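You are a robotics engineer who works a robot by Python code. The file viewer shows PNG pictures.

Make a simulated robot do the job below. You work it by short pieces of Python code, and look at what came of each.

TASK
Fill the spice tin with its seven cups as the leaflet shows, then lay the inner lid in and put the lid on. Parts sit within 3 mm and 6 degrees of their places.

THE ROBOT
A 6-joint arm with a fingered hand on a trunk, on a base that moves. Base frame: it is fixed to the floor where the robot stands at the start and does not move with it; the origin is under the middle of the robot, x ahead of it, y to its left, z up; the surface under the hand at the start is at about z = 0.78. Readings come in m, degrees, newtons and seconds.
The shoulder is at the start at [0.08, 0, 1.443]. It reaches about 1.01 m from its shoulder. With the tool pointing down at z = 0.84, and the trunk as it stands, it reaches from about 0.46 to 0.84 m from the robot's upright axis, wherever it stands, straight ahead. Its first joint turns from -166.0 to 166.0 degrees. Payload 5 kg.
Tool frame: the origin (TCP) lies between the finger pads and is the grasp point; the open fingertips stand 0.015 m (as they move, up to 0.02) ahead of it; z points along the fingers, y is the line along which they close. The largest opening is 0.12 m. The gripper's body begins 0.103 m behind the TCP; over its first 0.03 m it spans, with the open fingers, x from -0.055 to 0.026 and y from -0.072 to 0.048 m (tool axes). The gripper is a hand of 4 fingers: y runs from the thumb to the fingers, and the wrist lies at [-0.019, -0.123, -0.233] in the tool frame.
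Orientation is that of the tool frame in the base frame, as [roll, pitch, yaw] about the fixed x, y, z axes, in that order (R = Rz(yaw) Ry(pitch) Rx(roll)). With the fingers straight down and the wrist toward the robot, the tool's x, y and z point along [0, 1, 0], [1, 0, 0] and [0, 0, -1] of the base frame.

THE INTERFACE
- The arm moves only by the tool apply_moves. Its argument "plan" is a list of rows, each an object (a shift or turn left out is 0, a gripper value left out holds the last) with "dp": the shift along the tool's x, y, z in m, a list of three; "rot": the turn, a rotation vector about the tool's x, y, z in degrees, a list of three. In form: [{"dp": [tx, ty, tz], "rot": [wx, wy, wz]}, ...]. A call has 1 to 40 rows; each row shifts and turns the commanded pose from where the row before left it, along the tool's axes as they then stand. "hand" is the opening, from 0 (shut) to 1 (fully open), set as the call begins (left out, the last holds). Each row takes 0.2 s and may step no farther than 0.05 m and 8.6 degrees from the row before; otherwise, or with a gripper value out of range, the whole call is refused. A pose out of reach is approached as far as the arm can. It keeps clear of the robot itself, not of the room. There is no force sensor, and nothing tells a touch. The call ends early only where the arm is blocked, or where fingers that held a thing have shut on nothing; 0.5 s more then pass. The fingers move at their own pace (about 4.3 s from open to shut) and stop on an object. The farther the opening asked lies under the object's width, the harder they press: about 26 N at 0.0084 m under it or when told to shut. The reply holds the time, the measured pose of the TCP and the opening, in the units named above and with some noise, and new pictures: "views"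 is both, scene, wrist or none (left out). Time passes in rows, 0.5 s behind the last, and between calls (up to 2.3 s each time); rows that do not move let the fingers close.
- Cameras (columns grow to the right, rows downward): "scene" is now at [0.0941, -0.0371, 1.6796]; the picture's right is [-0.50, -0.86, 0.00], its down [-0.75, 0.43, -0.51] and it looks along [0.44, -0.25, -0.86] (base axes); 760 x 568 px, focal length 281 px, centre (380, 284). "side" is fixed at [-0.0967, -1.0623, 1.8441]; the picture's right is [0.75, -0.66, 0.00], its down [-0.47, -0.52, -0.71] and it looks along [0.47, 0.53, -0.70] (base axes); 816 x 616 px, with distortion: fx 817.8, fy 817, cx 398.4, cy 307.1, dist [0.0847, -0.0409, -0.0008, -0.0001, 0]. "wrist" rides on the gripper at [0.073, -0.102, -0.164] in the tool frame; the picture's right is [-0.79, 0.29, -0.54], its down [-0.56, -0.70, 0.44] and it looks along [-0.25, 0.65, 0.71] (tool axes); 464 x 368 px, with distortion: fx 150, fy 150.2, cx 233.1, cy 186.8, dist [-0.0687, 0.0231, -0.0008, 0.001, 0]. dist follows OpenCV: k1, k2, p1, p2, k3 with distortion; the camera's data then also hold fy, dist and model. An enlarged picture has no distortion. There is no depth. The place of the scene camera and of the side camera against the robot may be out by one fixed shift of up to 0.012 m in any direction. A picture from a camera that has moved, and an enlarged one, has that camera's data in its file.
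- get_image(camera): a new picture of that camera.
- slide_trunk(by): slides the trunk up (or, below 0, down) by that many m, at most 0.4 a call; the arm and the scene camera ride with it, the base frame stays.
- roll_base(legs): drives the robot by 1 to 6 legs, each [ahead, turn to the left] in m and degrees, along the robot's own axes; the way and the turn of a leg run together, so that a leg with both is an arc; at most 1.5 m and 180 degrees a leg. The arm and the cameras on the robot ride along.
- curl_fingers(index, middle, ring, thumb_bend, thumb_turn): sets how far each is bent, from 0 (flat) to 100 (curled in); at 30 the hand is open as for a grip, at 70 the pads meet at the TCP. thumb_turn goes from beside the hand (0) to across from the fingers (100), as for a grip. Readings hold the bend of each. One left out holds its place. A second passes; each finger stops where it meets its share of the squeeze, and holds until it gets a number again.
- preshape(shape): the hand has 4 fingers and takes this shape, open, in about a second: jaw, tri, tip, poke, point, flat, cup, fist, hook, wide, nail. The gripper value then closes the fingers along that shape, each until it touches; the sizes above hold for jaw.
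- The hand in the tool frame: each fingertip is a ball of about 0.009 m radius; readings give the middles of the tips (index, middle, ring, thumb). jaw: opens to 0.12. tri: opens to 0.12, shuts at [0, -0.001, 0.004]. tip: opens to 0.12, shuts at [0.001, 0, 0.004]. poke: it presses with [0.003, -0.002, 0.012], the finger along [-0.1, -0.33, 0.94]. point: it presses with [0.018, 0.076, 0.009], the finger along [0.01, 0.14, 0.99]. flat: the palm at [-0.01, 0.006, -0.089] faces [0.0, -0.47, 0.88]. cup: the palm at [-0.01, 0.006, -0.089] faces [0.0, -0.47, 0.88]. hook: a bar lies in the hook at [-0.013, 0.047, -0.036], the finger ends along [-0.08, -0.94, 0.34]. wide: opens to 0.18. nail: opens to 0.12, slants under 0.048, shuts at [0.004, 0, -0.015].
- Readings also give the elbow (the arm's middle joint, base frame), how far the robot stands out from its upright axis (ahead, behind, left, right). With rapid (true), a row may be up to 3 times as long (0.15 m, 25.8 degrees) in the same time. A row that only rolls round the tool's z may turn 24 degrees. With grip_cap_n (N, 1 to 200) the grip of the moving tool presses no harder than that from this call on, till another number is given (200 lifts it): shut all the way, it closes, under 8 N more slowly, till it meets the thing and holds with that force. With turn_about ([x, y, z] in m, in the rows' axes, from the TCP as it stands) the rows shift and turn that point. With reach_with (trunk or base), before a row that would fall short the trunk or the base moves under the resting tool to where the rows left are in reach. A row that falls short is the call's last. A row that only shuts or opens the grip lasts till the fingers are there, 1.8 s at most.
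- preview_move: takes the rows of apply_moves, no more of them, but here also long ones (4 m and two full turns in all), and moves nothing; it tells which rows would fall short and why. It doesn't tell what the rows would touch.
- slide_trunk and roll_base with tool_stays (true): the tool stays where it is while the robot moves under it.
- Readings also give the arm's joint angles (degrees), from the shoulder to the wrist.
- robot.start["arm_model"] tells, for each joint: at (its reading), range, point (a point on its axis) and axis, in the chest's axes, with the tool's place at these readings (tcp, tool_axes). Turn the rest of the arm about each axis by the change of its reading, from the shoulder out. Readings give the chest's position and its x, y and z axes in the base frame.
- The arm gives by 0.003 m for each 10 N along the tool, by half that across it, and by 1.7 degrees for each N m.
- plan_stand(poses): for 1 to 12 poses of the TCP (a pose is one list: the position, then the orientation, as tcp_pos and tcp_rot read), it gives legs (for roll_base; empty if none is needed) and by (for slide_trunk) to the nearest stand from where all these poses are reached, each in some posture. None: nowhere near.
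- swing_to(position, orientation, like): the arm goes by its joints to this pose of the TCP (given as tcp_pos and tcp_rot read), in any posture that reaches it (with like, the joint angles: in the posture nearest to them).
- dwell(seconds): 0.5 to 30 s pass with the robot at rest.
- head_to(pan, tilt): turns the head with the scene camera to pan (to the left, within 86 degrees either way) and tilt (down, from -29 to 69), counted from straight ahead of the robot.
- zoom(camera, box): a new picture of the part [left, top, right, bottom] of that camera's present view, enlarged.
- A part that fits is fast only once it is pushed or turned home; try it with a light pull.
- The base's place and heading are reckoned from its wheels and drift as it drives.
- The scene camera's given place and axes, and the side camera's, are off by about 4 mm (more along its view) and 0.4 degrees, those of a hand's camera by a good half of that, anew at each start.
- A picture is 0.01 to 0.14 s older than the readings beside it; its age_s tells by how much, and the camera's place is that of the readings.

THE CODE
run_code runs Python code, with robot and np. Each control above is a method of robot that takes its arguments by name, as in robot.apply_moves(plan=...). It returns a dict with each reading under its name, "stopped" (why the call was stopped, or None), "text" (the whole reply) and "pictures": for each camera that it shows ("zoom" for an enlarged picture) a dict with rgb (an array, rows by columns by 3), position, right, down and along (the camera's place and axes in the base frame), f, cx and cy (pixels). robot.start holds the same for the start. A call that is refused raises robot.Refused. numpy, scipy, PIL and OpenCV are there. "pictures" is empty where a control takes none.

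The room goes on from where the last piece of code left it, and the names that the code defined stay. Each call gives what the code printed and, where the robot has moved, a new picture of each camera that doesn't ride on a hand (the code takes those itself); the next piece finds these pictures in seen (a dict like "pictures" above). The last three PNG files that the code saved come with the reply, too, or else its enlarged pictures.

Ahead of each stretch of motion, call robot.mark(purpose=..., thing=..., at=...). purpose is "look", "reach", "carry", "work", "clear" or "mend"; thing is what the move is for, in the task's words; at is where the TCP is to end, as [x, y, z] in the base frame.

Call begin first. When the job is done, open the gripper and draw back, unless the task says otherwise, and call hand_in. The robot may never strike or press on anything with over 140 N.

Request:
begin()

```text
The code runs in /workdir/runs/start0.
t: 0.0
tcp_pos: [0.7074, 0.1013, 1.062]
tcp_rot: [180.0, 0.0, 90.0]
grip_width: 0.1196
shape: jaw
bend: [30.0, 30.0, 30.0, 30.0, 97.0]
fingertips: [[0.0081, 0.0678, 0.0042], [-0.0136, 0.0691, 0.0047], [-0.0352, 0.0693, -0.0006], [0.0, -0.0687, 0.0021]]
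joint angles: [-9.2, 28.4, 0.0, 102.2, -5.5, -93.9, 7.0]
elbow: [0.3058, 0.0354, 1.1032]
trunk travel left (down, up): [-0.722, 0.118]
robot x, y, heading: [0.0004, -0.0023, 0.3]
stands out: [0.799, 0.296, 0.338, 0.338]
chest position: [0.0007, -0.0002, 1.4424]
chest axes: [[1.0, 0.0, -0.0001], [0.0, 1.0, 0.0], [0.0001, 0.0, 1.0]]
head pan, tilt: [-30.1, 59.5]
at 0 s; pictures: scene, side
```

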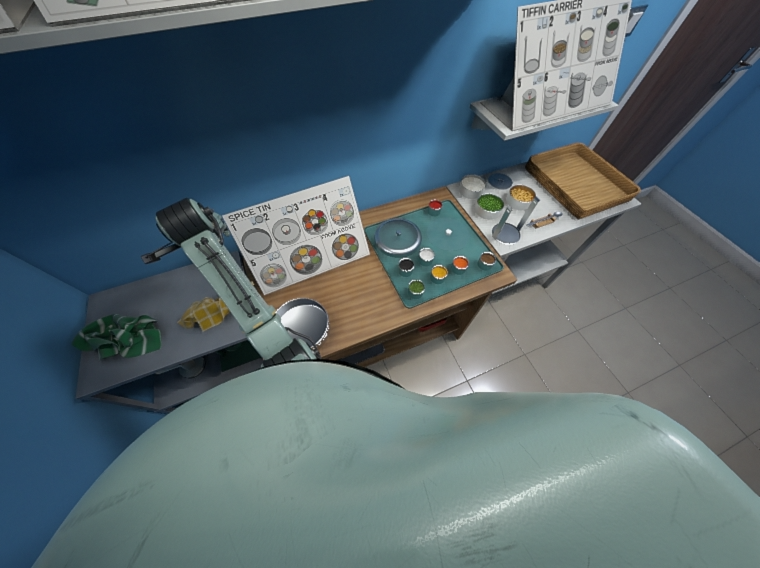

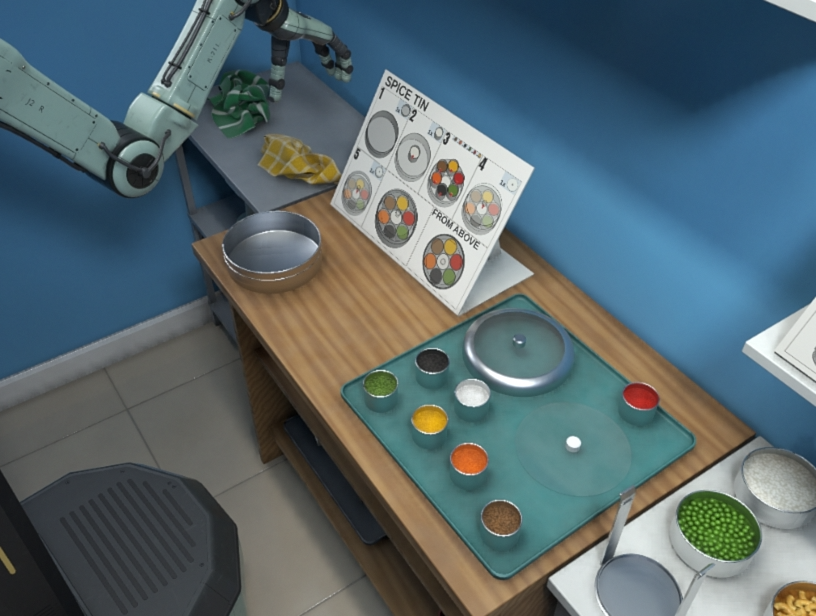

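```python
from PIL import Image
import json
print({k:v for k,v in robot.start.items() if k not in('pictures','text')})
for k,p in robot.start['pictures'].items(): print(k,{a:b for a,b in p.items() if a!='rgb'})
def sv(p,n): Image.fromarray(p['rgb']).save(n)
z1=robot.zoom(camera='side',box=[320,60,550,320])['pictures']['zoom']; sv(z1,'a.png'); print(z1['rgb'].shape,{a:b for a,b in z1.items() if a!='rgb'})
z2=robot.zoom(camera='scene',box=[215,170,375,300])['pictures']['zoom']; sv(z2,'b.png')
z3=robot.zoom(camera='scene',box=[360,190,510,315])['pictures']['zoom']; sv(z3,'c.png')
```

```text
{'stopped': None, 't': 0.0, 'tcp_pos': [0.7074, 0.1013, 1.062], 'tcp_rot': [180.0, 0.0, 90.0], 'grip_width': 0.1196, 'shape': 'jaw', 'bend': [30.0, 30.0, 30.0, 30.0, 97.0], 'fingertips': [[0.0081, 0.0678, 0.0042], [-0.0136, 0.0691, 0.0047], [-0.0352, 0.0693, -0.0006], [0.0, -0.0687, 0.0021]], 'joint angles': [-9.2, 28.4, 0.0, 102.2, -5.5, -93.9, 7.0], 'elbow': [0.3058, 0.0354, 1.1032], 'trunk travel left (down, up)': [-0.722, 0.118], 'robot x, y, heading': [0.0004, -0.0023, 0.3], 'stands out': [0.799, 0.296, 0.338, 0.338], 'chest position': [0.0007, -0.0002, 1.4424], 'chest axes': [[1.0, 0.0, -0.0001], [0.0, 1.0, 0.0], [0.0001, 0.0, 1.0]], 'head pan, tilt': [-30.1, 59.5], 'arm_model': {'at': [-9.17, 28.36, 0.0, 102.16, -5.51, -93.86, 6.97], 'range': [[-164.0, 164.0], [-66.0, 124.0], [0.0, 0.0], [2.0, 147.0], [-164.0, 164.0], [-115.0, 115.0], [-172.0, 172.0]], 'point': [[0.0799, 0.0, 0.1051], [0.0799, 0.0, 0.0001], [0.1372, 0.0092, -0.1074], [0.3045, 0.0362, -0.3398], [0.4109, 0.0534, -0.2985], [0.5843, 0.0814, -0.1483], [0.6265, 0.0814, -0.2042]], 'axis': [[0.0001, 0.0, -1.0], [0.1594, -0.9872, 0.0], [0.0, 0.0, 0.0], [0.1594, -0.9872, 0.0], [0.7504, 0.1212, 0.6498], [0.097, -0.9926, 0.073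], [0.6019, 0.0001, -0.7986]], 'slides': [False, False, False, False, False, False, False], 'tcp': [0.7073, 0.1009, -0.3813], 'tool_axes': [[-0.0001, 1.0, 0.0001], [1.0, 0.0001, 0.0001], [0.0001, 0.0001, -1.0]]}}
scene {'position': array([ 0.0941, -0.0371,  1.6796]), 'right': array([-5.022e-01, -8.647e-01,  1.000e-04]), 'down': array([-0.7451,  0.4327, -0.5074]), 'along': array([ 0.4388, -0.2549, -0.8617]), 'f': 280.9, 'cx': 380.0, 'cy': 284.0, 'age_s': 0.096}
wrist {'position': array([0.6061, 0.174 , 1.2268]), 'right': array([ 0.29  , -0.7902,  0.5399]), 'down': array([-0.6997, -0.5599, -0.4438]), 'along': array([ 0.6529, -0.249 , -0.7153]), 'f': 150.0, 'cx': 233.1, 'cy': 186.8, 'fy': 150.2, 'dist': array([-0.0687,  0.0231, -0.0008,  0.001 ,  0.    ]), 'model': 'radial', 'age_s': 0.097}
side {'position': array([-0.0967, -1.0623,  1.8441]), 'right': array([ 0.747 , -0.6648,  0.    ]), 'down': array([-0.4656, -0.5232, -0.7138]), 'along': array([ 0.4745,  0.5332, -0.7004]), 'f': 817.8, 'cx': 398.4, 'cy': 307.1, 'fy': 817.0, 'dist': array([ 0.0847, -0.0409, -0.0008, -0.0001,  0.    ]), 'model': 'radial', 'age_s': 0.118}
(612, 816, 3) {'position': array([-0.0967, -1.0623,  1.8441]), 'right': array([ 0.747 , -0.6648,  0.    ]), 'down': array([-0.4656, -0.5232, -0.7138]), 'along': array([ 0.4745,  0.5332, -0.7004]), 'f': 1938.3, 'cx': 321.6, 'cy': 581.3, 'age_s': 0.118}
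at 0 s; pictures: a.png, b.png, c.png
```

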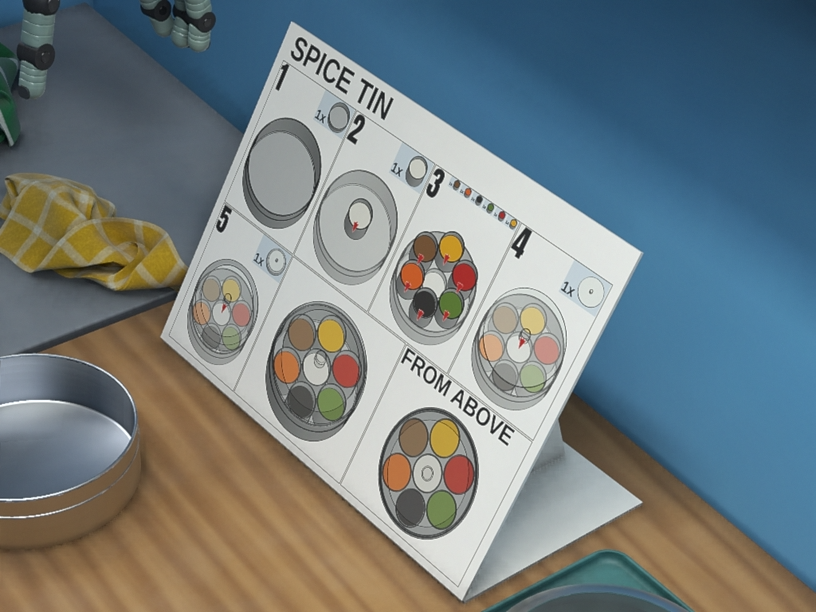

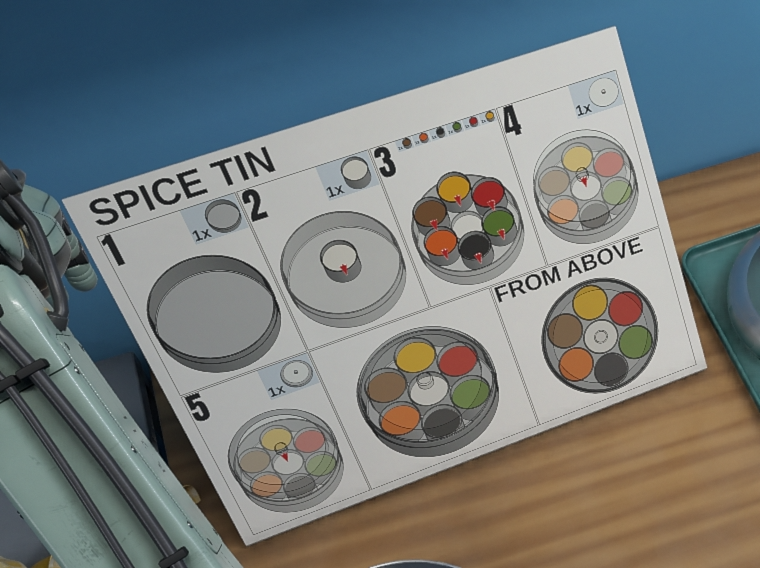

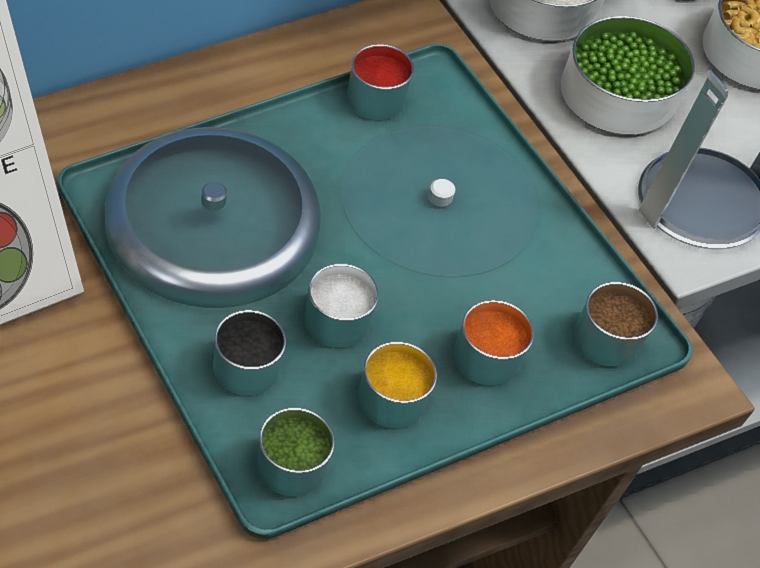

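```python
Z={}
def zm(cam,box,name):
    p=robot.zoom(camera=cam,box=box)['pictures']['zoom']; Z[name]=p; sv(p,name+'.png'); return p
Z['lfside']=z1;Z['lfscene']=z2;Z['matscene']=z3
zm('scene',[312,215,372,260],'lf_above')
zm('scene',[290,188,350,233],'lf_3')
zm('side',[205,195,341,297],'tin_side')
```

```text
at 0 s; pictures: lf_above.png, lf_3.png, tin_side.png
```

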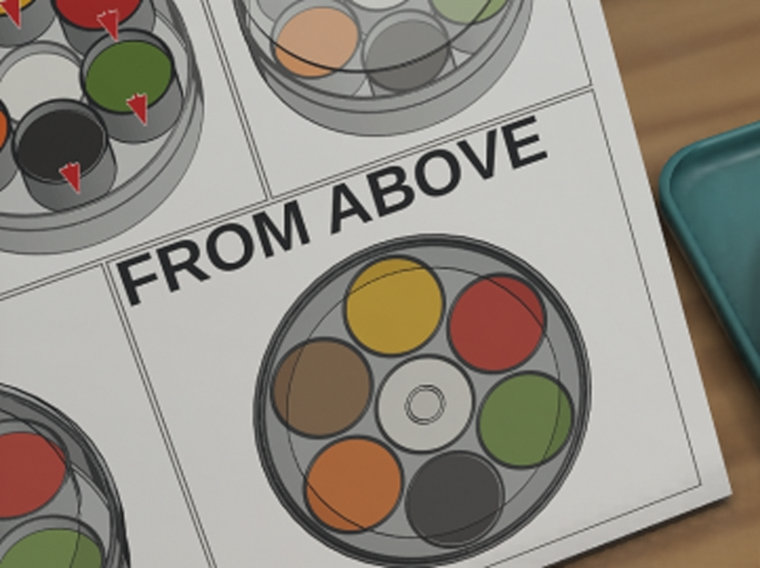

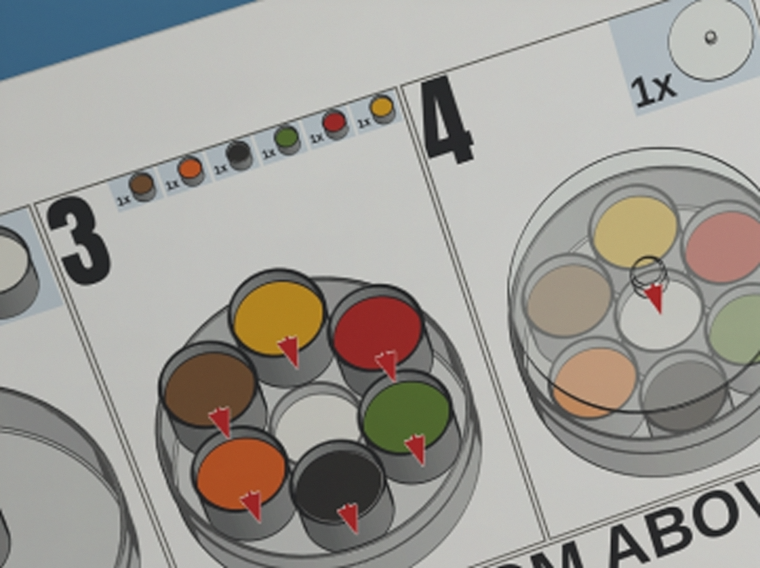

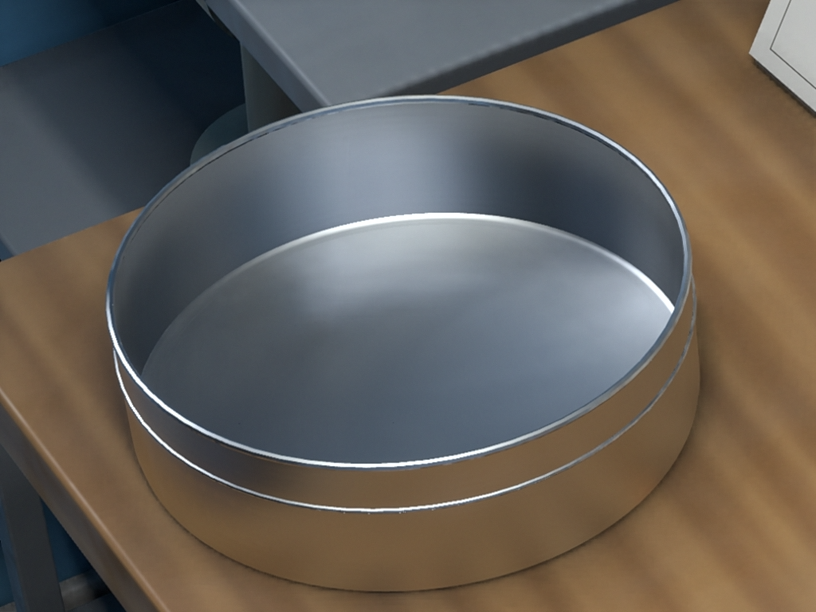

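```python
zm('scene',[255,288,350,359],'tin_scene')
zm('side',[450,298,586,400],'lid_side')
zm('side',[505,395,641,497],'inner_side')
```

```text
at 0 s; pictures: tin_scene.png, lid_side.png, inner_side.png
```

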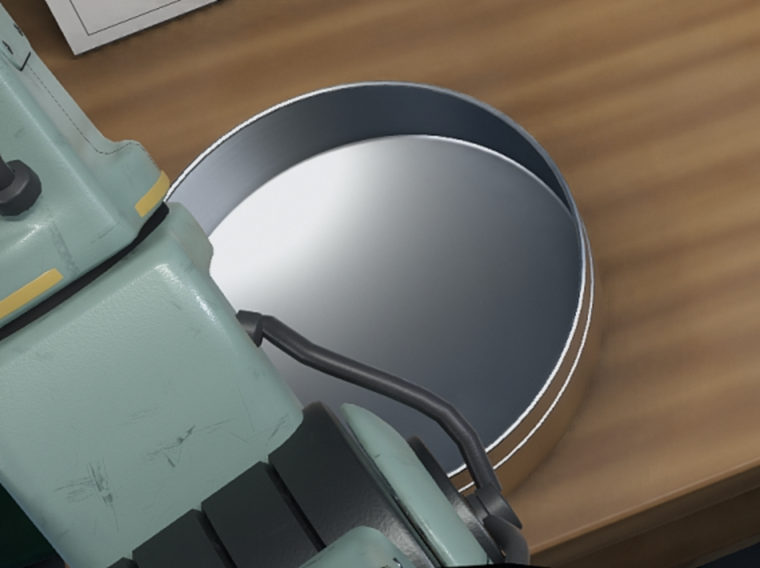

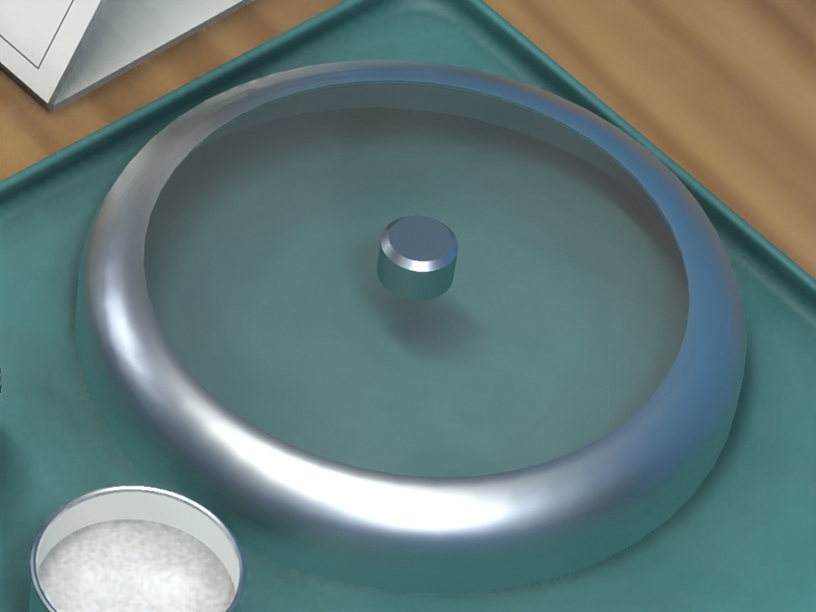

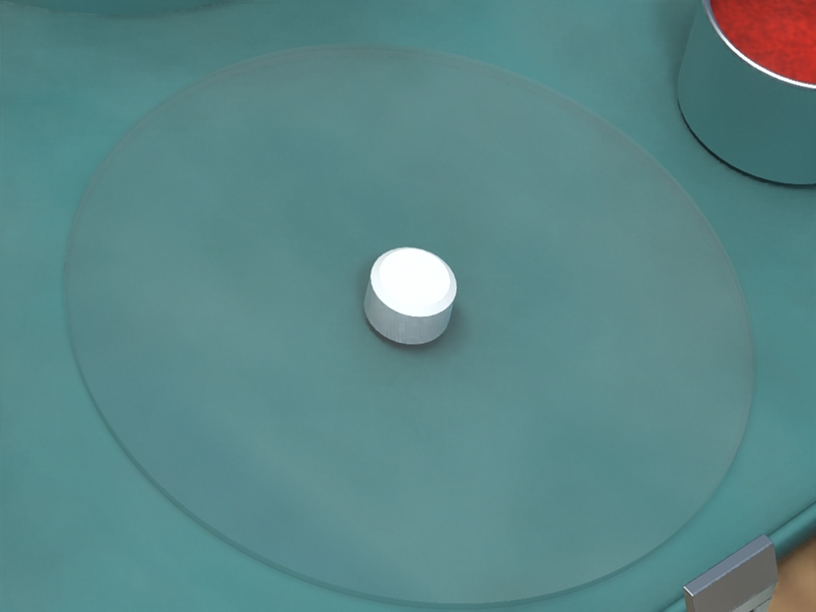

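```python
zm('side',[350,338,500,450],'cups_side')
zm('side',[410,435,560,555],'cups_side2')
w=robot.get_image(camera='wrist')['pictures']['wrist']; Z['w0']=w
Image.fromarray(w['rgb']).resize((928,736),Image.LANCZOS).save('w0.png')
```

```text
at 0 s; pictures: cups_side.png, cups_side2.png, w0.png
```

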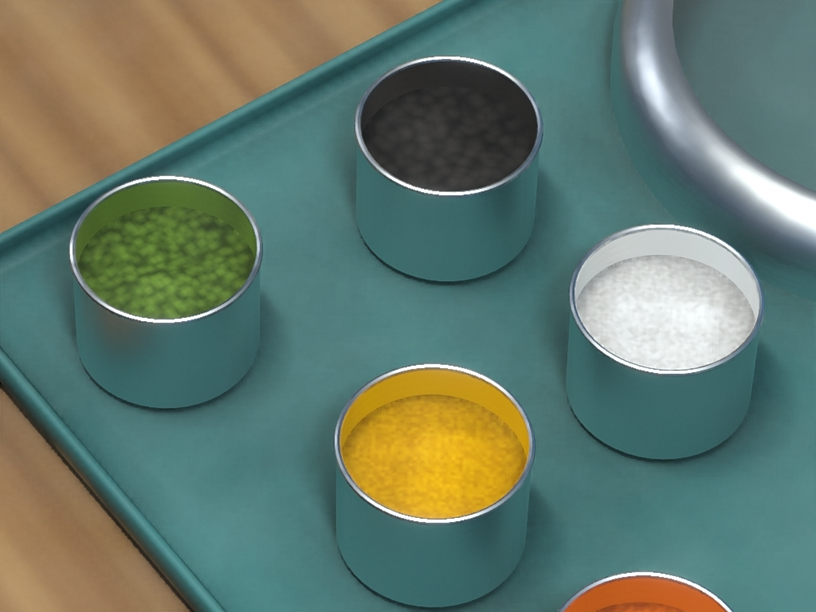

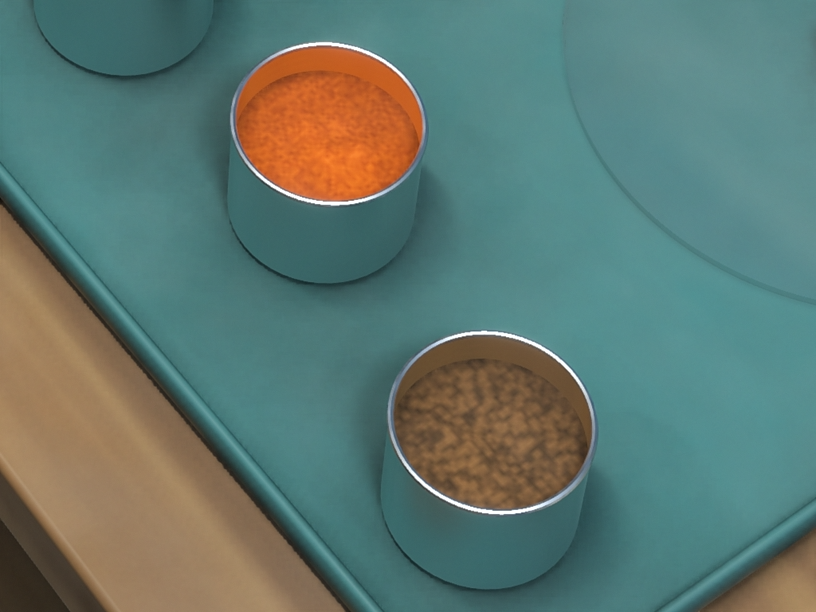

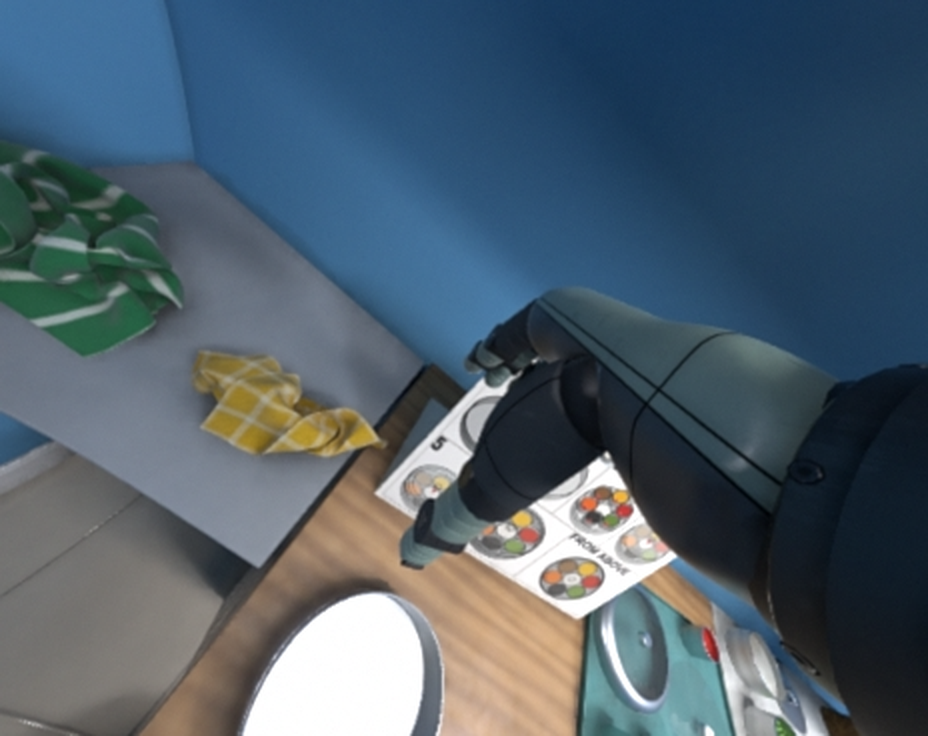

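```python
import cv2
from scipy.optimize import least_squares
from scipy.spatial.transform import Rotation as Ro
from scipy.ndimage import map_coordinates, gaussian_filter
np.set_printoptions(precision=4,suppress=True,linewidth=150)
def camR(p):
    R=np.array([p['right'],p['down'],p['along']],float)
    U,_,V=np.linalg.svd(R); return U@V
def proj(p,X):
    X=np.atleast_2d(X); c=(X-p['position'])@camR(p).T
    x=c[:,0]/c[:,2]; y=c[:,1]/c[:,2]
    if 'dist' in p and p['dist'] is not None:
        k1,k2,p1,p2,k3=p['dist']; r2=x*x+y*y; f=1+k1*r2+k2*r2**2+k3*r2**3
        x,y=x*f+2*p1*x*y+p2*(r2+2*x*x), y*f+p1*(r2+2*y*y)+2*p2*x*y
    return np.c_[p['f']*x+p['cx'],p.get('fy',p['f'])*y+p['cy']]
def ray(p,uv):
    uv=np.atleast_2d(np.array(uv,float))
    K=np.array([[p['f'],0,p['cx']],[0,p.get('fy',p['f']),p['cy']],[0,0,1]])
    d=p.get('dist'); d=np.zeros(5) if d is None else np.array(d,float)
    n=cv2.undistortPoints(uv.reshape(-1,1,2),K,d).reshape(-1,2)
    v=np.c_[n,np.ones(len(n))]@camR(p); return v/np.linalg.norm(v,axis=1)[:,None]
def onz(p,uv,z):
    r=ray(p,uv); t=(z-p['position'][2])/r[:,2]; return p['position']+r*t[:,None]
def tri(obs):
    A=np.zeros((3,3));b=np.zeros(3)
    for p,uv in obs:
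        r=ray(p,uv)[0]; M=np.eye(3)-np.outer(r,r); A+=M; b+=M@p['position']
    X=np.linalg.solve(A,b)
    e=[np.linalg.norm(np.cross(X-p['position'],ray(p,uv)[0])) for p,uv in obs]
    return X,np.array(e)
zm('side',[572,350,708,452],'red_side')
m=Z['matscene']
pts={'green':((297,440),'cups_side',(166,249)),'black':((250,339),'cups_side',(449,125)),'white':((343,292),'cups_side',(666,299)),'yellow':((400,372),'cups_side',(435,443)),
'orange':((498,329),'cups_side2',(329,123)),'brown':((622,310),'cups_side2',(493,422)),'lidknob':((214,190),'lid_side',(419,238)),'innerknob':((443,187),'inner_side',(414,278))}
for k,(a,n,b) in pts.items(): print(k,*tri([(m,a),(Z[n],b)]))
print('red',*tri([(m,(382,66)),(robot.start['pictures']['side'],(641,396))]))
```

```text
green [ 0.4562 -0.3971  0.8214] [0.0001 0.0001]
black [ 0.554  -0.4171  0.8211] [0.0001 0.0001]
white [ 0.555  -0.5099  0.8209] [0.0003 0.0003]
yellow [ 0.4668 -0.5036  0.8212] [0.0001 0.0001]
orange [ 0.4599 -0.5972  0.8219] [0.0004 0.0004]
brown [ 0.4233 -0.6972  0.8223] [0.0005 0.0005]
lidknob [ 0.704  -0.4767  0.8191] [0.0003 0.0003]
innerknob [ 0.6196 -0.6696  0.7955] [0.0004 0.0004]
red [ 0.7519 -0.6923  0.8206] [0.0005 0.0005]
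at 0 s; pictures: red_side.png
```

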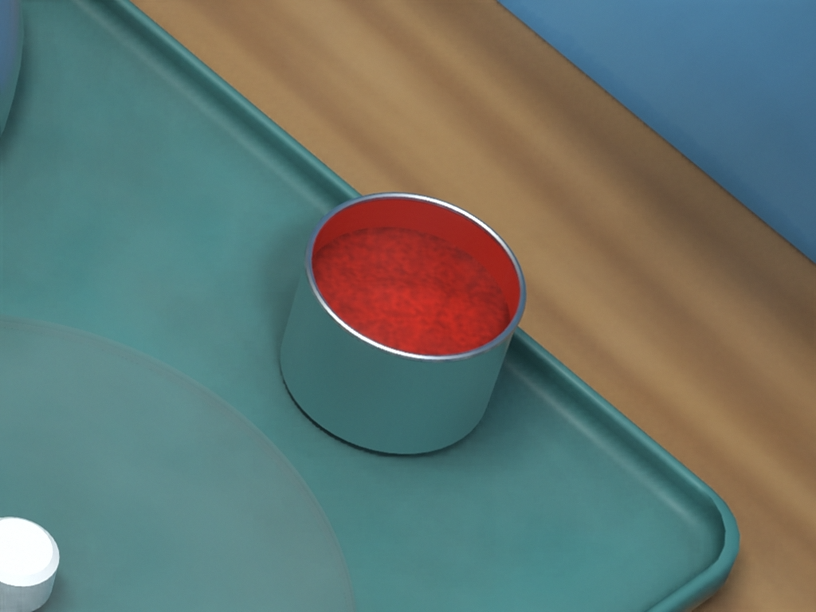

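```python
def circ(c,r,n=120,a=None):
    a=np.linspace(0,2*np.pi,n,endpoint=False) if a is None else a
    return np.c_[c[0]+r*np.cos(a),c[1]+r*np.sin(a),np.full(len(a),c[2])]
def fitc(obs,x0,fix={}):
    # obs: list of (p, uv pts); x=(cx,cy,z,r)
    free=[i for i in range(4) if i not in fix]
    def full(v):
        x=np.array(x0,float); x[free]=v
        for i,val in fix.items(): x[i]=val
        return x
    def res(v):
        x=full(v); return np.concatenate([np.linalg.norm(onz(p,uv,x[2])[:,:2]-x[:2],axis=1)-x[3] for p,uv in obs])*1000
    s=least_squares(res,np.array(x0,float)[free],loss='soft_l1',f_scale=0.3,x_scale=0.001)
    return full(s.x),float(np.sqrt(np.mean(s.fun**2)))
def ridge(p,x,w=0.002,n=120,minc=15,mode='ridge',arange=None):
    g=gaussian_filter(p['rgb'].astype(float).min(2) if mode=='ridge' else p['rgb'].astype(float).mean(2),0.8)
    out=[]
    for a in (np.linspace(0,2*np.pi,n,endpoint=False) if arange is None else np.radians(np.linspace(*arange,n))):
        rr=np.linspace(x[3]-w,x[3]+w,41)
        uv=proj(p,np.c_[x[0]+rr*np.cos(a),x[1]+rr*np.sin(a),np.full(41,x[2])])
        if uv.min()<1 or uv[:,0].max()>g.shape[1]-2 or uv[:,1].max()>g.shape[0]-2: continue
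        v=map_coordinates(g,[uv[:,1],uv[:,0]],order=1)
        if mode=='dark': v=-v
        if mode=='edge': v=np.abs(np.gradient(v))*10
        i=np.argmax(v)
        if 2<i<38 and v[i]-max(v[:i].min(),v[i:].min())>minc: out.append(uv[i])
    return np.array(out)
def draw(p,curves,name,scale=1,pts=None):
    im=cv2.resize(p['rgb'],None,fx=scale,fy=scale,interpolation=cv2.INTER_CUBIC).copy()
    for C in curves:
        for u in (proj(p,C)+0.5)*scale-0.5:
            if abs(u).max()<5000: cv2.circle(im,(int(round(u[0])),int(round(u[1]))),1,(255,0,255),-1)
    if pts is not None:
        for u in (np.array(pts)+0.5)*scale-0.5: cv2.circle(im,(int(round(u[0])),int(round(u[1]))),1,(0,255,0),-1)
    Image.fromarray(im).save(name); return im
ts,tc=Z['tin_side'],Z['tin_scene']
tin,e=fitc([(ts,[(109,300),(430,98),(692,260),(370,466),(200,432),(600,400),(200,165),(600,135)]),(tc,[(170,195),(380,84),(585,260),(455,474),(550,385),(270,110),(520,135)])],[0.48,0.03,0.83,0.09])
print(tin,e)
for it in range(2):
    o=[(p,ridge(p,tin)) for p in (ts,tc)]; tin,e=fitc(o,tin); print('tin rim',tin,e,[len(a[1]) for a in o])
fx={0:tin[0],1:tin[1]}
print('bead',*fitc([(ts,[(116,360),(140,420),(200,470),(290,502),(370,511),(480,499),(600,453),(670,387),(695,320)]),(tc,[(592,270),(580,350),(545,415),(500,465)])],tin,fx))
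print('bottom out',*fitc([(ts,[(135,462),(200,541),(290,580),(390,592),(500,577),(600,536),(670,467),(699,400)])],tin,fx))
print('floor',*fitc([(ts,[(160,345),(230,275),(330,230),(435,215),(540,229),(620,264),(670,310)]),(tc,[(215,228),(300,163),(410,135),(500,153),(570,210)])],tin,fx))
print('floor free',*fitc([(ts,[(160,345),(230,275),(330,230),(435,215),(540,229),(620,264),(670,310)]),(tc,[(215,228),(300,163),(410,135),(500,153),(570,210)])],tin))
cups={}
pts['red']=((382,66),'red_side',(416,276))
for k in ['white','green','black','yellow','orange','brown','red']:
    a,n,b=pts[k]; X,_=tri([(m,a),(Z[n],b)])
    u=proj(robot.start['pictures']['scene'],X)[0]
    ps=zm('scene',[u[0]-63,u[1]-47,u[0]+63,u[1]+47],k+'_scene')
    x=np.r_[X,0.027]
    for it in range(3):
        o=[(p,ridge(p,x,w=0.002)) for p in (Z[n],ps)]; x,e=fitc(o,x)
    cups[k]=x; print(k,x,e,[len(a[1]) for a in o])
c=cups['green']; print('green bottom',*fitc([(Z['cups_side'],[(78,355),(100,386),(135,403),(168,408),(205,402),(240,380),(257,352)])],c,{0:c[0],1:c[1]}))
c=cups['brown']; print('brown bottom',*fitc([(Z['cups_side2'],[(384,522),(410,562),(450,584),(485,589),(530,579),(565,551)])],c,{0:c[0],1:c[1]}))
c=cups['red']; print('red bottom',*fitc([(Z['red_side'],[(282,375),(305,417),(350,445),(405,455),(450,445),(480,420)])],c,{0:c[0],1:c[1]}))
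draw(ts,[circ(tin,tin[3])],'a.png');draw(Z['white_scene'],[circ(c,c[3],50) for c in cups.values()],'b.png');draw(Z['cups_side'],[circ(c,c[3],50) for c in cups.values()],'c.png');
```

```text
[0.5313 0.0118 0.8261 0.0926] 1.176609794487523
tin rim [0.5316 0.0123 0.8266 0.0925] 0.5765032423092822 [107, 66]
tin rim [0.5314 0.0123 0.8268 0.0925] 0.3449732684695398 [94, 70]
bead [0.5314 0.0123 0.8081 0.0933] 1.0858814857947565
bottom out [0.5314 0.0123 0.7736 0.0934] 0.5992533790348945
floor [0.5314 0.0123 0.7754 0.0923] 0.6957954728554951
floor free [0.5315 0.0113 0.7774 0.0909] 0.7122757636856382
white [ 0.5549 -0.5102  0.8214  0.0279] 0.32373291434463747 [49, 41]
green [ 0.4561 -0.397   0.8219  0.0281] 0.22453146060895152 [120, 120]
black [ 0.5537 -0.417   0.8215  0.0281] 0.24398279364384198 [119, 118]
yellow [ 0.4664 -0.5036  0.8221  0.028 ] 0.32863099995094674 [120, 120]
orange [ 0.4598 -0.5972  0.8223  0.028 ] 0.4066381088302577 [120, 116]
brown [ 0.4232 -0.697   0.8225  0.028 ] 0.5003968118196992 [120, 120]
red [ 0.7508 -0.6926  0.8215  0.028 ] 0.46813045676253173 [111, 79]
green bottom [ 0.4561 -0.397   0.7809  0.0282] 0.14262488072288293
brown bottom [ 0.4232 -0.697   0.7797  0.0276] 0.604868155394394
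red bottom [ 0.7508 -0.6926  0.7786  0.0277] 0.34901056665843155
at 0 s; pictures: a.png, b.png, c.png
```

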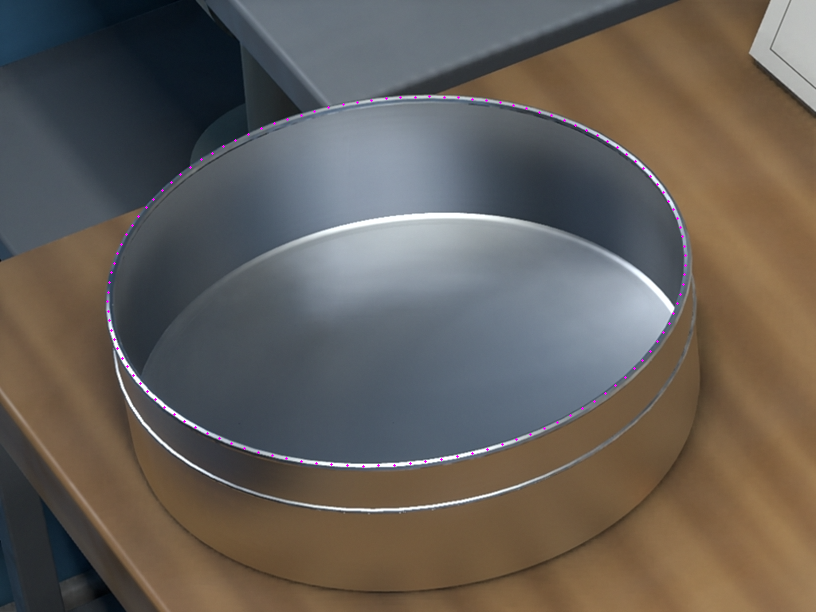

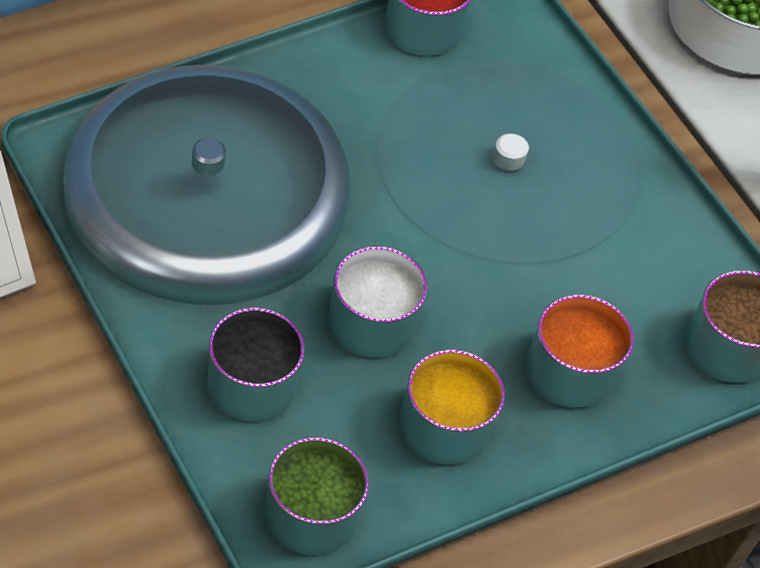

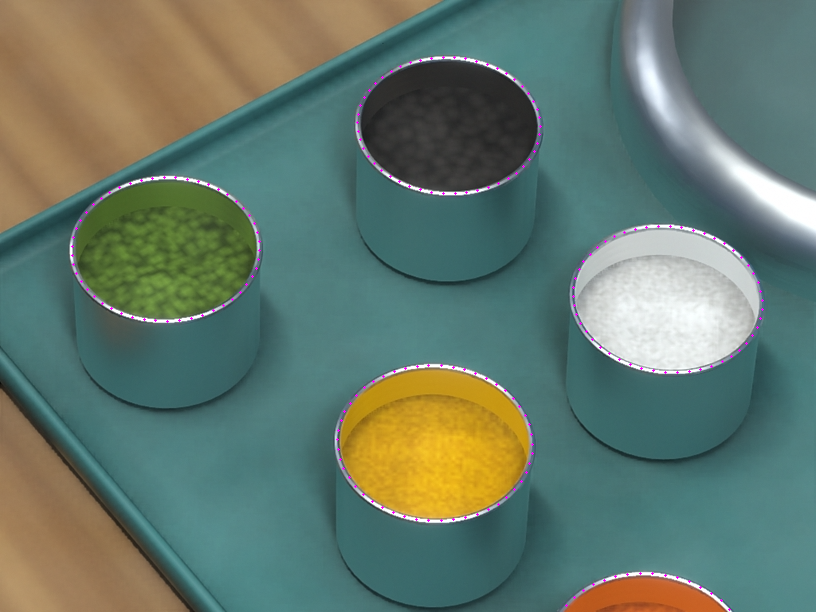

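```python
L=[tri([(Z['lfscene'],a),(Z['lfside'],b)]) for a,b in [((62,201),(292,22)),((616,27),(642,253)),((707,368),(465,601)),((245,545),(161,338))]]
for l in L: print(l)
L=np.array([l[0] for l in L]); W=np.linalg.norm(L[1]-L[0]); H=np.linalg.norm(L[3]-L[0]); print(W,H,np.linalg.norm(L[2]-L[3]),np.linalg.norm(L[2]-L[1]))
ex=(L[1]-L[0]+L[2]-L[3]); ex/=np.linalg.norm(ex); ey=(L[3]-L[0]+L[2]-L[1]); ey-=ex*(ey@ex); ey/=np.linalg.norm(ey); print(ex,ey)
pa=zm('side',[380,205,516,307],'lf_above_side'); pb=zm('scene',[312,220,378,269],'lf_above')
s=0.0002; uu,vv=np.meshgrid(np.arange(800),np.arange(800))
X=L[2]+((uu.ravel()-800)*s)[:,None]*ex+((vv.ravel()-800)*s)[:,None]*ey
ims=[]
for p in (pa,pb):
    uv=proj(p,X).reshape(800,800,2).astype(np.float32); ims.append(cv2.remap(p['rgb'],uv[...,0],uv[...,1],cv2.INTER_CUBIC))
S0=robot.start['pictures']['side']; C0=robot.start['pictures']['scene']
print('table corners',onz(S0,[(192,243),(460,608),(755,433)],0.776), onz(C0,[(515,277),(325,354),(444,186)],0.776))
zm('side',[240,0,400,120],'hand_side')
zm('side',[0,400,288,616],'base_side')
Image.fromarray(np.hstack(ims)).save('a.png')
```

```text
(array([0.8799, 0.0728, 1.0356]), array([0.0002, 0.0002]))
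(array([ 0.8446, -0.3503,  1.0381]), array([0.0001, 0.0001]))
(array([ 0.6955, -0.3392,  0.7747]), array([0.001, 0.001]))
(array([0.7296, 0.0848, 0.7728]), array([0., 0.]))
0.42460339434808714 0.30305042456254916 0.4253553412842059 0.30287417354110185
[-0.0816 -0.9967  0.0052] [-0.4943  0.0359 -0.8685]
table corners [[ 0.439   0.1649  0.776 ]
 [ 0.3041 -0.7367  0.776 ]
 [ 0.8602 -0.8401  0.776 ]] [[ 0.324  -0.7622  0.776 ]
 [ 0.4154 -0.0168  0.776 ]
 [ 0.8653 -0.8328  0.776 ]]
at 0 s; pictures: hand_side.png, base_side.png, a.png
```

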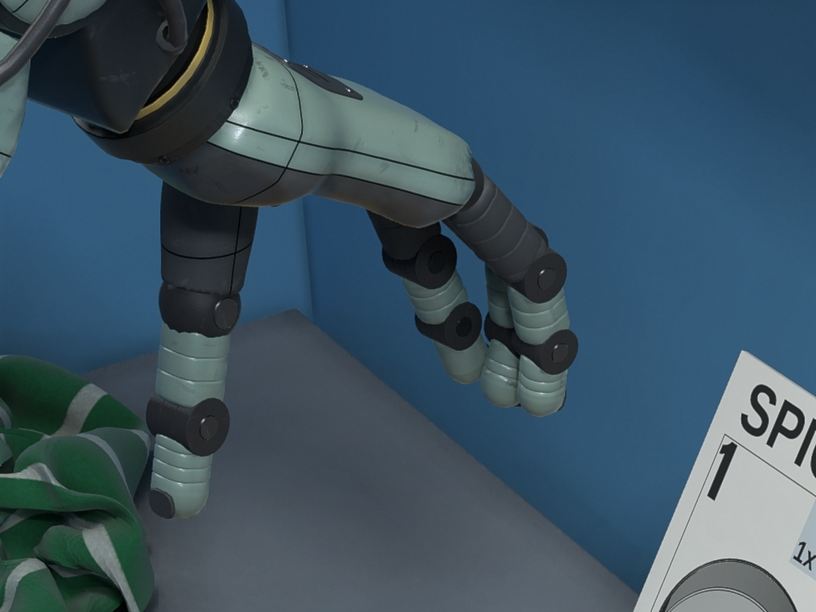

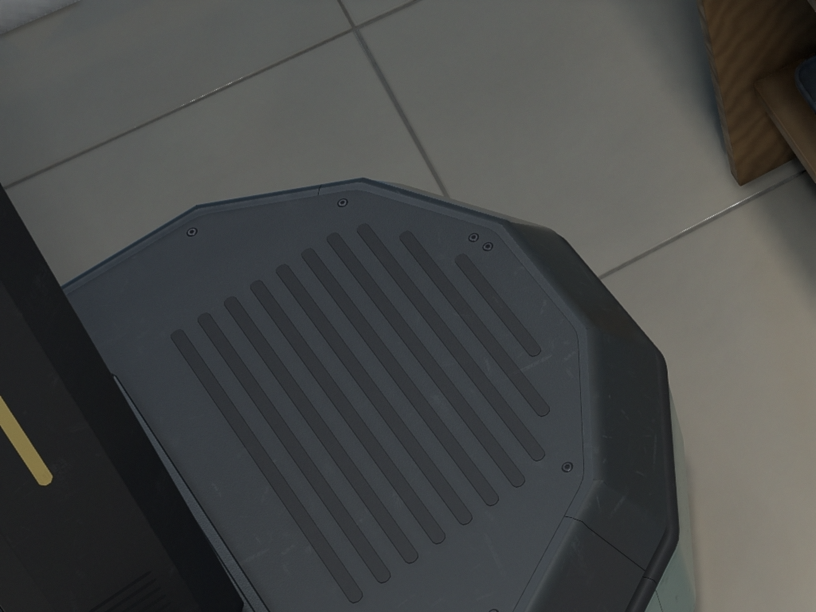

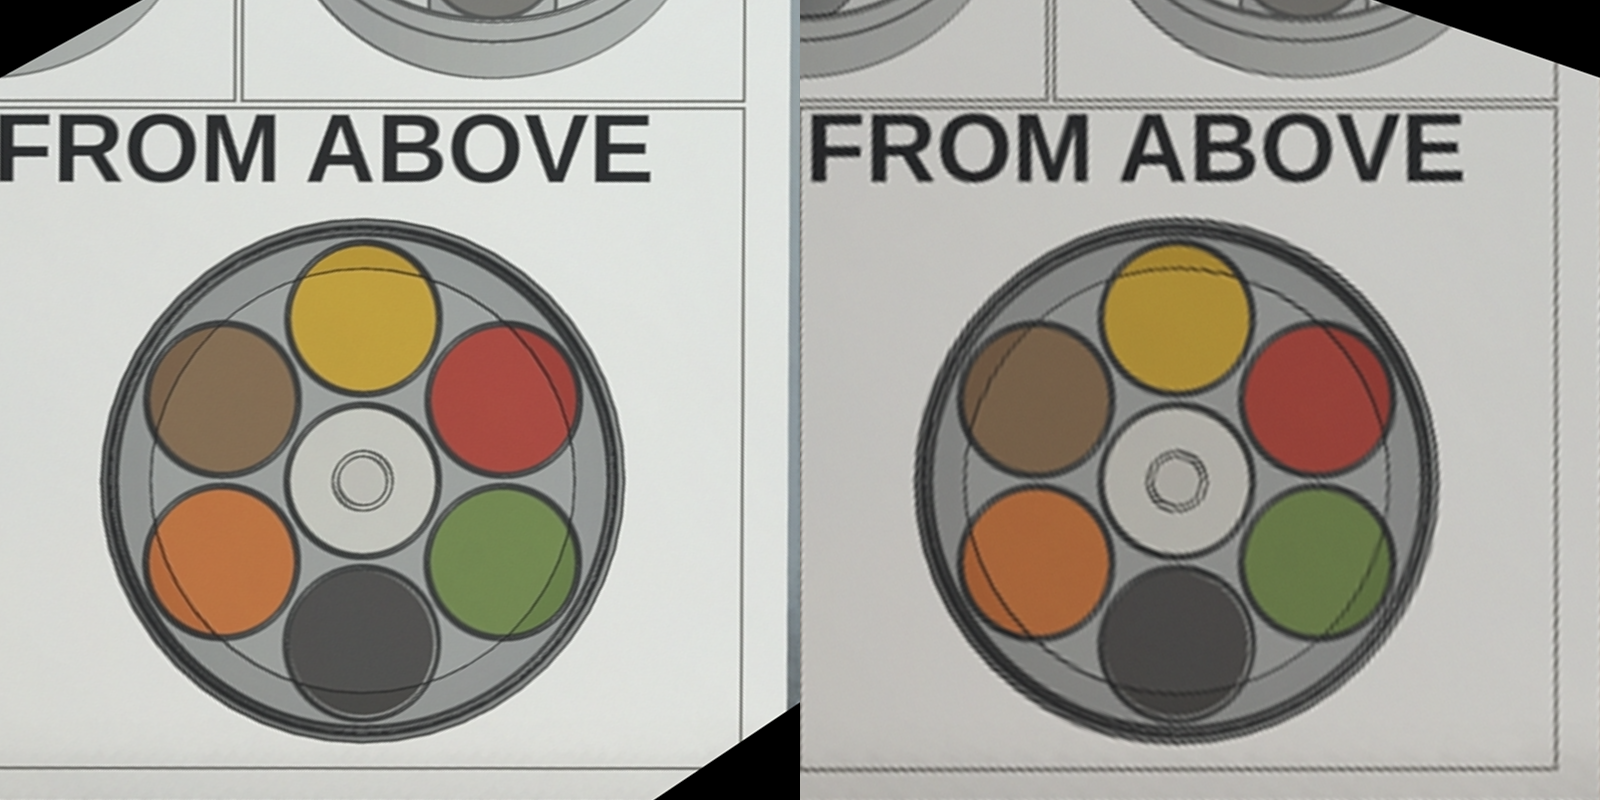

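```python
AM=robot.start['arm_model']
JI=[0,1,3,4,5,6]
def fk(q):
    R=np.eye(3);t=np.zeros(3);P=[]
    for i in range(7):
        p=np.array(AM['point'][i]); P.append(R@p+t)
        if i==2: continue
        a=np.array(AM['axis'][i]); a/=np.linalg.norm(a)
        Ri=Ro.from_rotvec(a*np.radians(q[i]-AM['at'][i])).as_matrix()
        t=t+R@(p-Ri@p); R=R@Ri
    return R@np.array(AM['tcp'])+t, R@np.array(AM['tool_axes']).T, np.array(P)
def Rh(psi): return Ro.from_euler('xyz',[180,0,90+psi],degrees=True).as_matrix()
def ik(pos,R,stand,h):
    Rb=Ro.from_euler('z',stand[2],degrees=True).as_matrix(); o=np.array([stand[0],stand[1],h])
    p=Rb.T@(np.array(pos)-o); Rt=Rb.T@R
    q0=np.array([-np.degrees(np.arctan2(p[1],p[0]-0.08)),10,0,80,0,-60,0.])
    def res(v):
        q=q0.copy(); q[JI]=v; a,b,_=fk(q); return np.r_[(a-p)*1000,np.degrees(Ro.from_matrix(b@Rt.T).as_rotvec())*3]
    rg=np.array(AM['range'])[JI]
    s=least_squares(res,q0[JI],bounds=(rg[:,0],rg[:,1]),max_nfev=60); q=q0.copy(); q[JI]=s.x
    return q,np.linalg.norm(s.fun),fk(q)[2]@Rb.T+o
PH={'yellow':-4,'red':-64,'green':-124,'black':176,'orange':116,'brown':56}
HD={'brown':-22,'orange':37,'black':97,'green':-23,'red':37,'yellow':86}
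def slot(k,c=None,d=0.0598):
    c=tin[:2] if c is None else np.array(c[:2])
    return c.copy() if k=='white' else c+d*np.array([np.cos(np.radians(PH[k])),np.sin(np.radians(PH[k]))])
poses=[[*slot(k),0.815,180,0,90+HD[k]] for k in PH]+[[*cups['red'][:2],0.82,180,0,60],[*cups['green'][:2],0.82,180,0,60],[*cups['brown'][:2],0.82,180,0,50],[0.6196,-0.6696,0.79,180,0,60]]
print(robot.plan_stand(poses=[[float(a) for a in p] for p in poses]))
print('base outline',onz(Z['base_side'],[(555,233),(665,355),(678,530),(365,180),(195,205)],0.25))
cur_p=np.array(robot.start['tcp_pos']); cur_R=Rh(0)
def prev(pos,R):
    dp=cur_R.T@(np.array(pos)-cur_p); rv=np.degrees(Ro.from_matrix(cur_R.T@R).as_rotvec())
    return robot.preview_move(plan=[{'dp':dp.tolist(),'rot':rv.tolist()}])
for x,z,h in [(0.42,0.82,0),(0.45,0.82,0),(0.45,0.95,0),(0.45,1.02,0),(0.45,0.95,45),(0.42,0.95,60),(0.84,0.82,0),(0.88,0.92,0)]:
    r=prev([x,0,z],Rh(h)); q,e,P=ik([x,0,z],Rh(h),[0,0,0],1.4424); print(x,z,h,r['text'][:400],q.round(0),round(e,1),P[3])
```

```text
{'stopped': None, 'text': 'legs: [[0.0, -90.0], [0.3, 0.0], [0.0, 90.0]]\nby: -0.2', 'legs': [[0.0, -90.0], [0.3, 0.0], [0.0, 90.0]], 'by': -0.2, 'pictures': {}}
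base outline [[ 0.2673  0.0311  0.25  ]
 [ 0.2715 -0.1199  0.25  ]
 [ 0.1986 -0.2459  0.25  ]
 [ 0.1786  0.1781  0.25  ]
 [ 0.0639  0.2478  0.25  ]]
0.42 0.82 0 would fall short: row 1 (row 1: the arm would meet the robot's body; short by 0.055 m and 0.0 degrees; no clear posture reaches the last pose from here; it does with the base -0.1 m ahead and 0.0 to the left; it does with the tool turned by [0.0, 15.0, 0.0] degrees about the base axes; with reach_with the robot looks for a place from which the rows are in reach)
fingertips at the last pose, as now [  5. -23.   0. 120.   4. -60.  -6.] 0.0 [-0.0437  0.011   1.0528]
0.45 0.82 0 would fall short: row 1 (row 1: the arm would meet the robot's body; short by 0.016 m and 0.0 degrees; the last pose is in reach with the trunk moved by -0.1 m; with reach_with the robot looks for a place from which the rows are in reach)
fingertips at the last pose, as now bent (base frame): [[0.518, 0.008, 0.815], [0.519, -0.014, 0.814], [0.519, -0.036, 0.819], [0.381, 0.0, 0.817]] [  4. -19.   0. 117.   3. -61.  -5.] 0.0 [-0.0139  0.0073  1.0445]
0.45 0.95 0 every row is in reach
fingertips at the last pose, as now bent (base frame): [[0.518, 0.008, 0.945], [0.519, -0.014, 0.944], [0.519, -0.036, 0.949], [0.381, 0.0, 0.947]] [  4. -14.   0. 136.   3. -85.  -4.] 0.0 [0.0181 0.0048 1.0382]
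0.45 1.02 0 every row is in reach
fingertips at the last pose, as now bent (base frame): [[0.518, 0.008, 1.015], [0.519, -0.014, 1.014], [0.519, -0.036, 1.019], [0.381, 0.0, 1.017]] [  4.  -7.   0. 144.   3. -99.  -3.] 0.0 [0.0653 0.0011 1.0338]
0.45 0.95 45 every row is in reach
fingertips at the last pose, as now bent (base frame): [[0.492, 0.053, 0.945], [0.509, 0.038, 0.944], [0.524, 0.023, 0.949], [0.401, -0.049, 0.947]] [  19.   -5.    0.  127.   33. -102.  -51.] 0.0 [ 0.0854 -0.0019  1.0335]
0.42 0.95 60 every row is in reach
fingertips at the last pose, as now bent (base frame): [[0.447, 0.062, 0.945], [0.467, 0.052, 0.944], [0.486, 0.041, 0.949], [0.385, -0.06, 0.947]] [  21.   -4.    0.  126.   39. -111.  -63.] 0.0 [ 0.089  -0.0036  1.0336]
0.84 0.82 0 every row is in reach
fingertips at the last pose, as now bent (base frame): [[0.908, 0.008, 0.815], [0.909, -0.014, 0.814], [0.909, -0.036, 0.819], [0.771, 0.0, 0.817]] [  2.  48.   0.  24.   2. -35.  -3.] 0.0 [ 0.4069 -0.01    1.197 ]
0.88 0.92 0 every row is in reach
fingertips at the last pose, as now bent (base frame): [[0.948, 0.008, 0.915], [0.949, -0.014, 0.914], [0.949, -0.036, 0.919], [0.811, 0.0, 0.917]] [  2.  51.   0.  34.   1. -49.  -2.] 0.0 [ 0.4212 -0.0098  1.2173]
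at 0 s; pictures: scene, side
```

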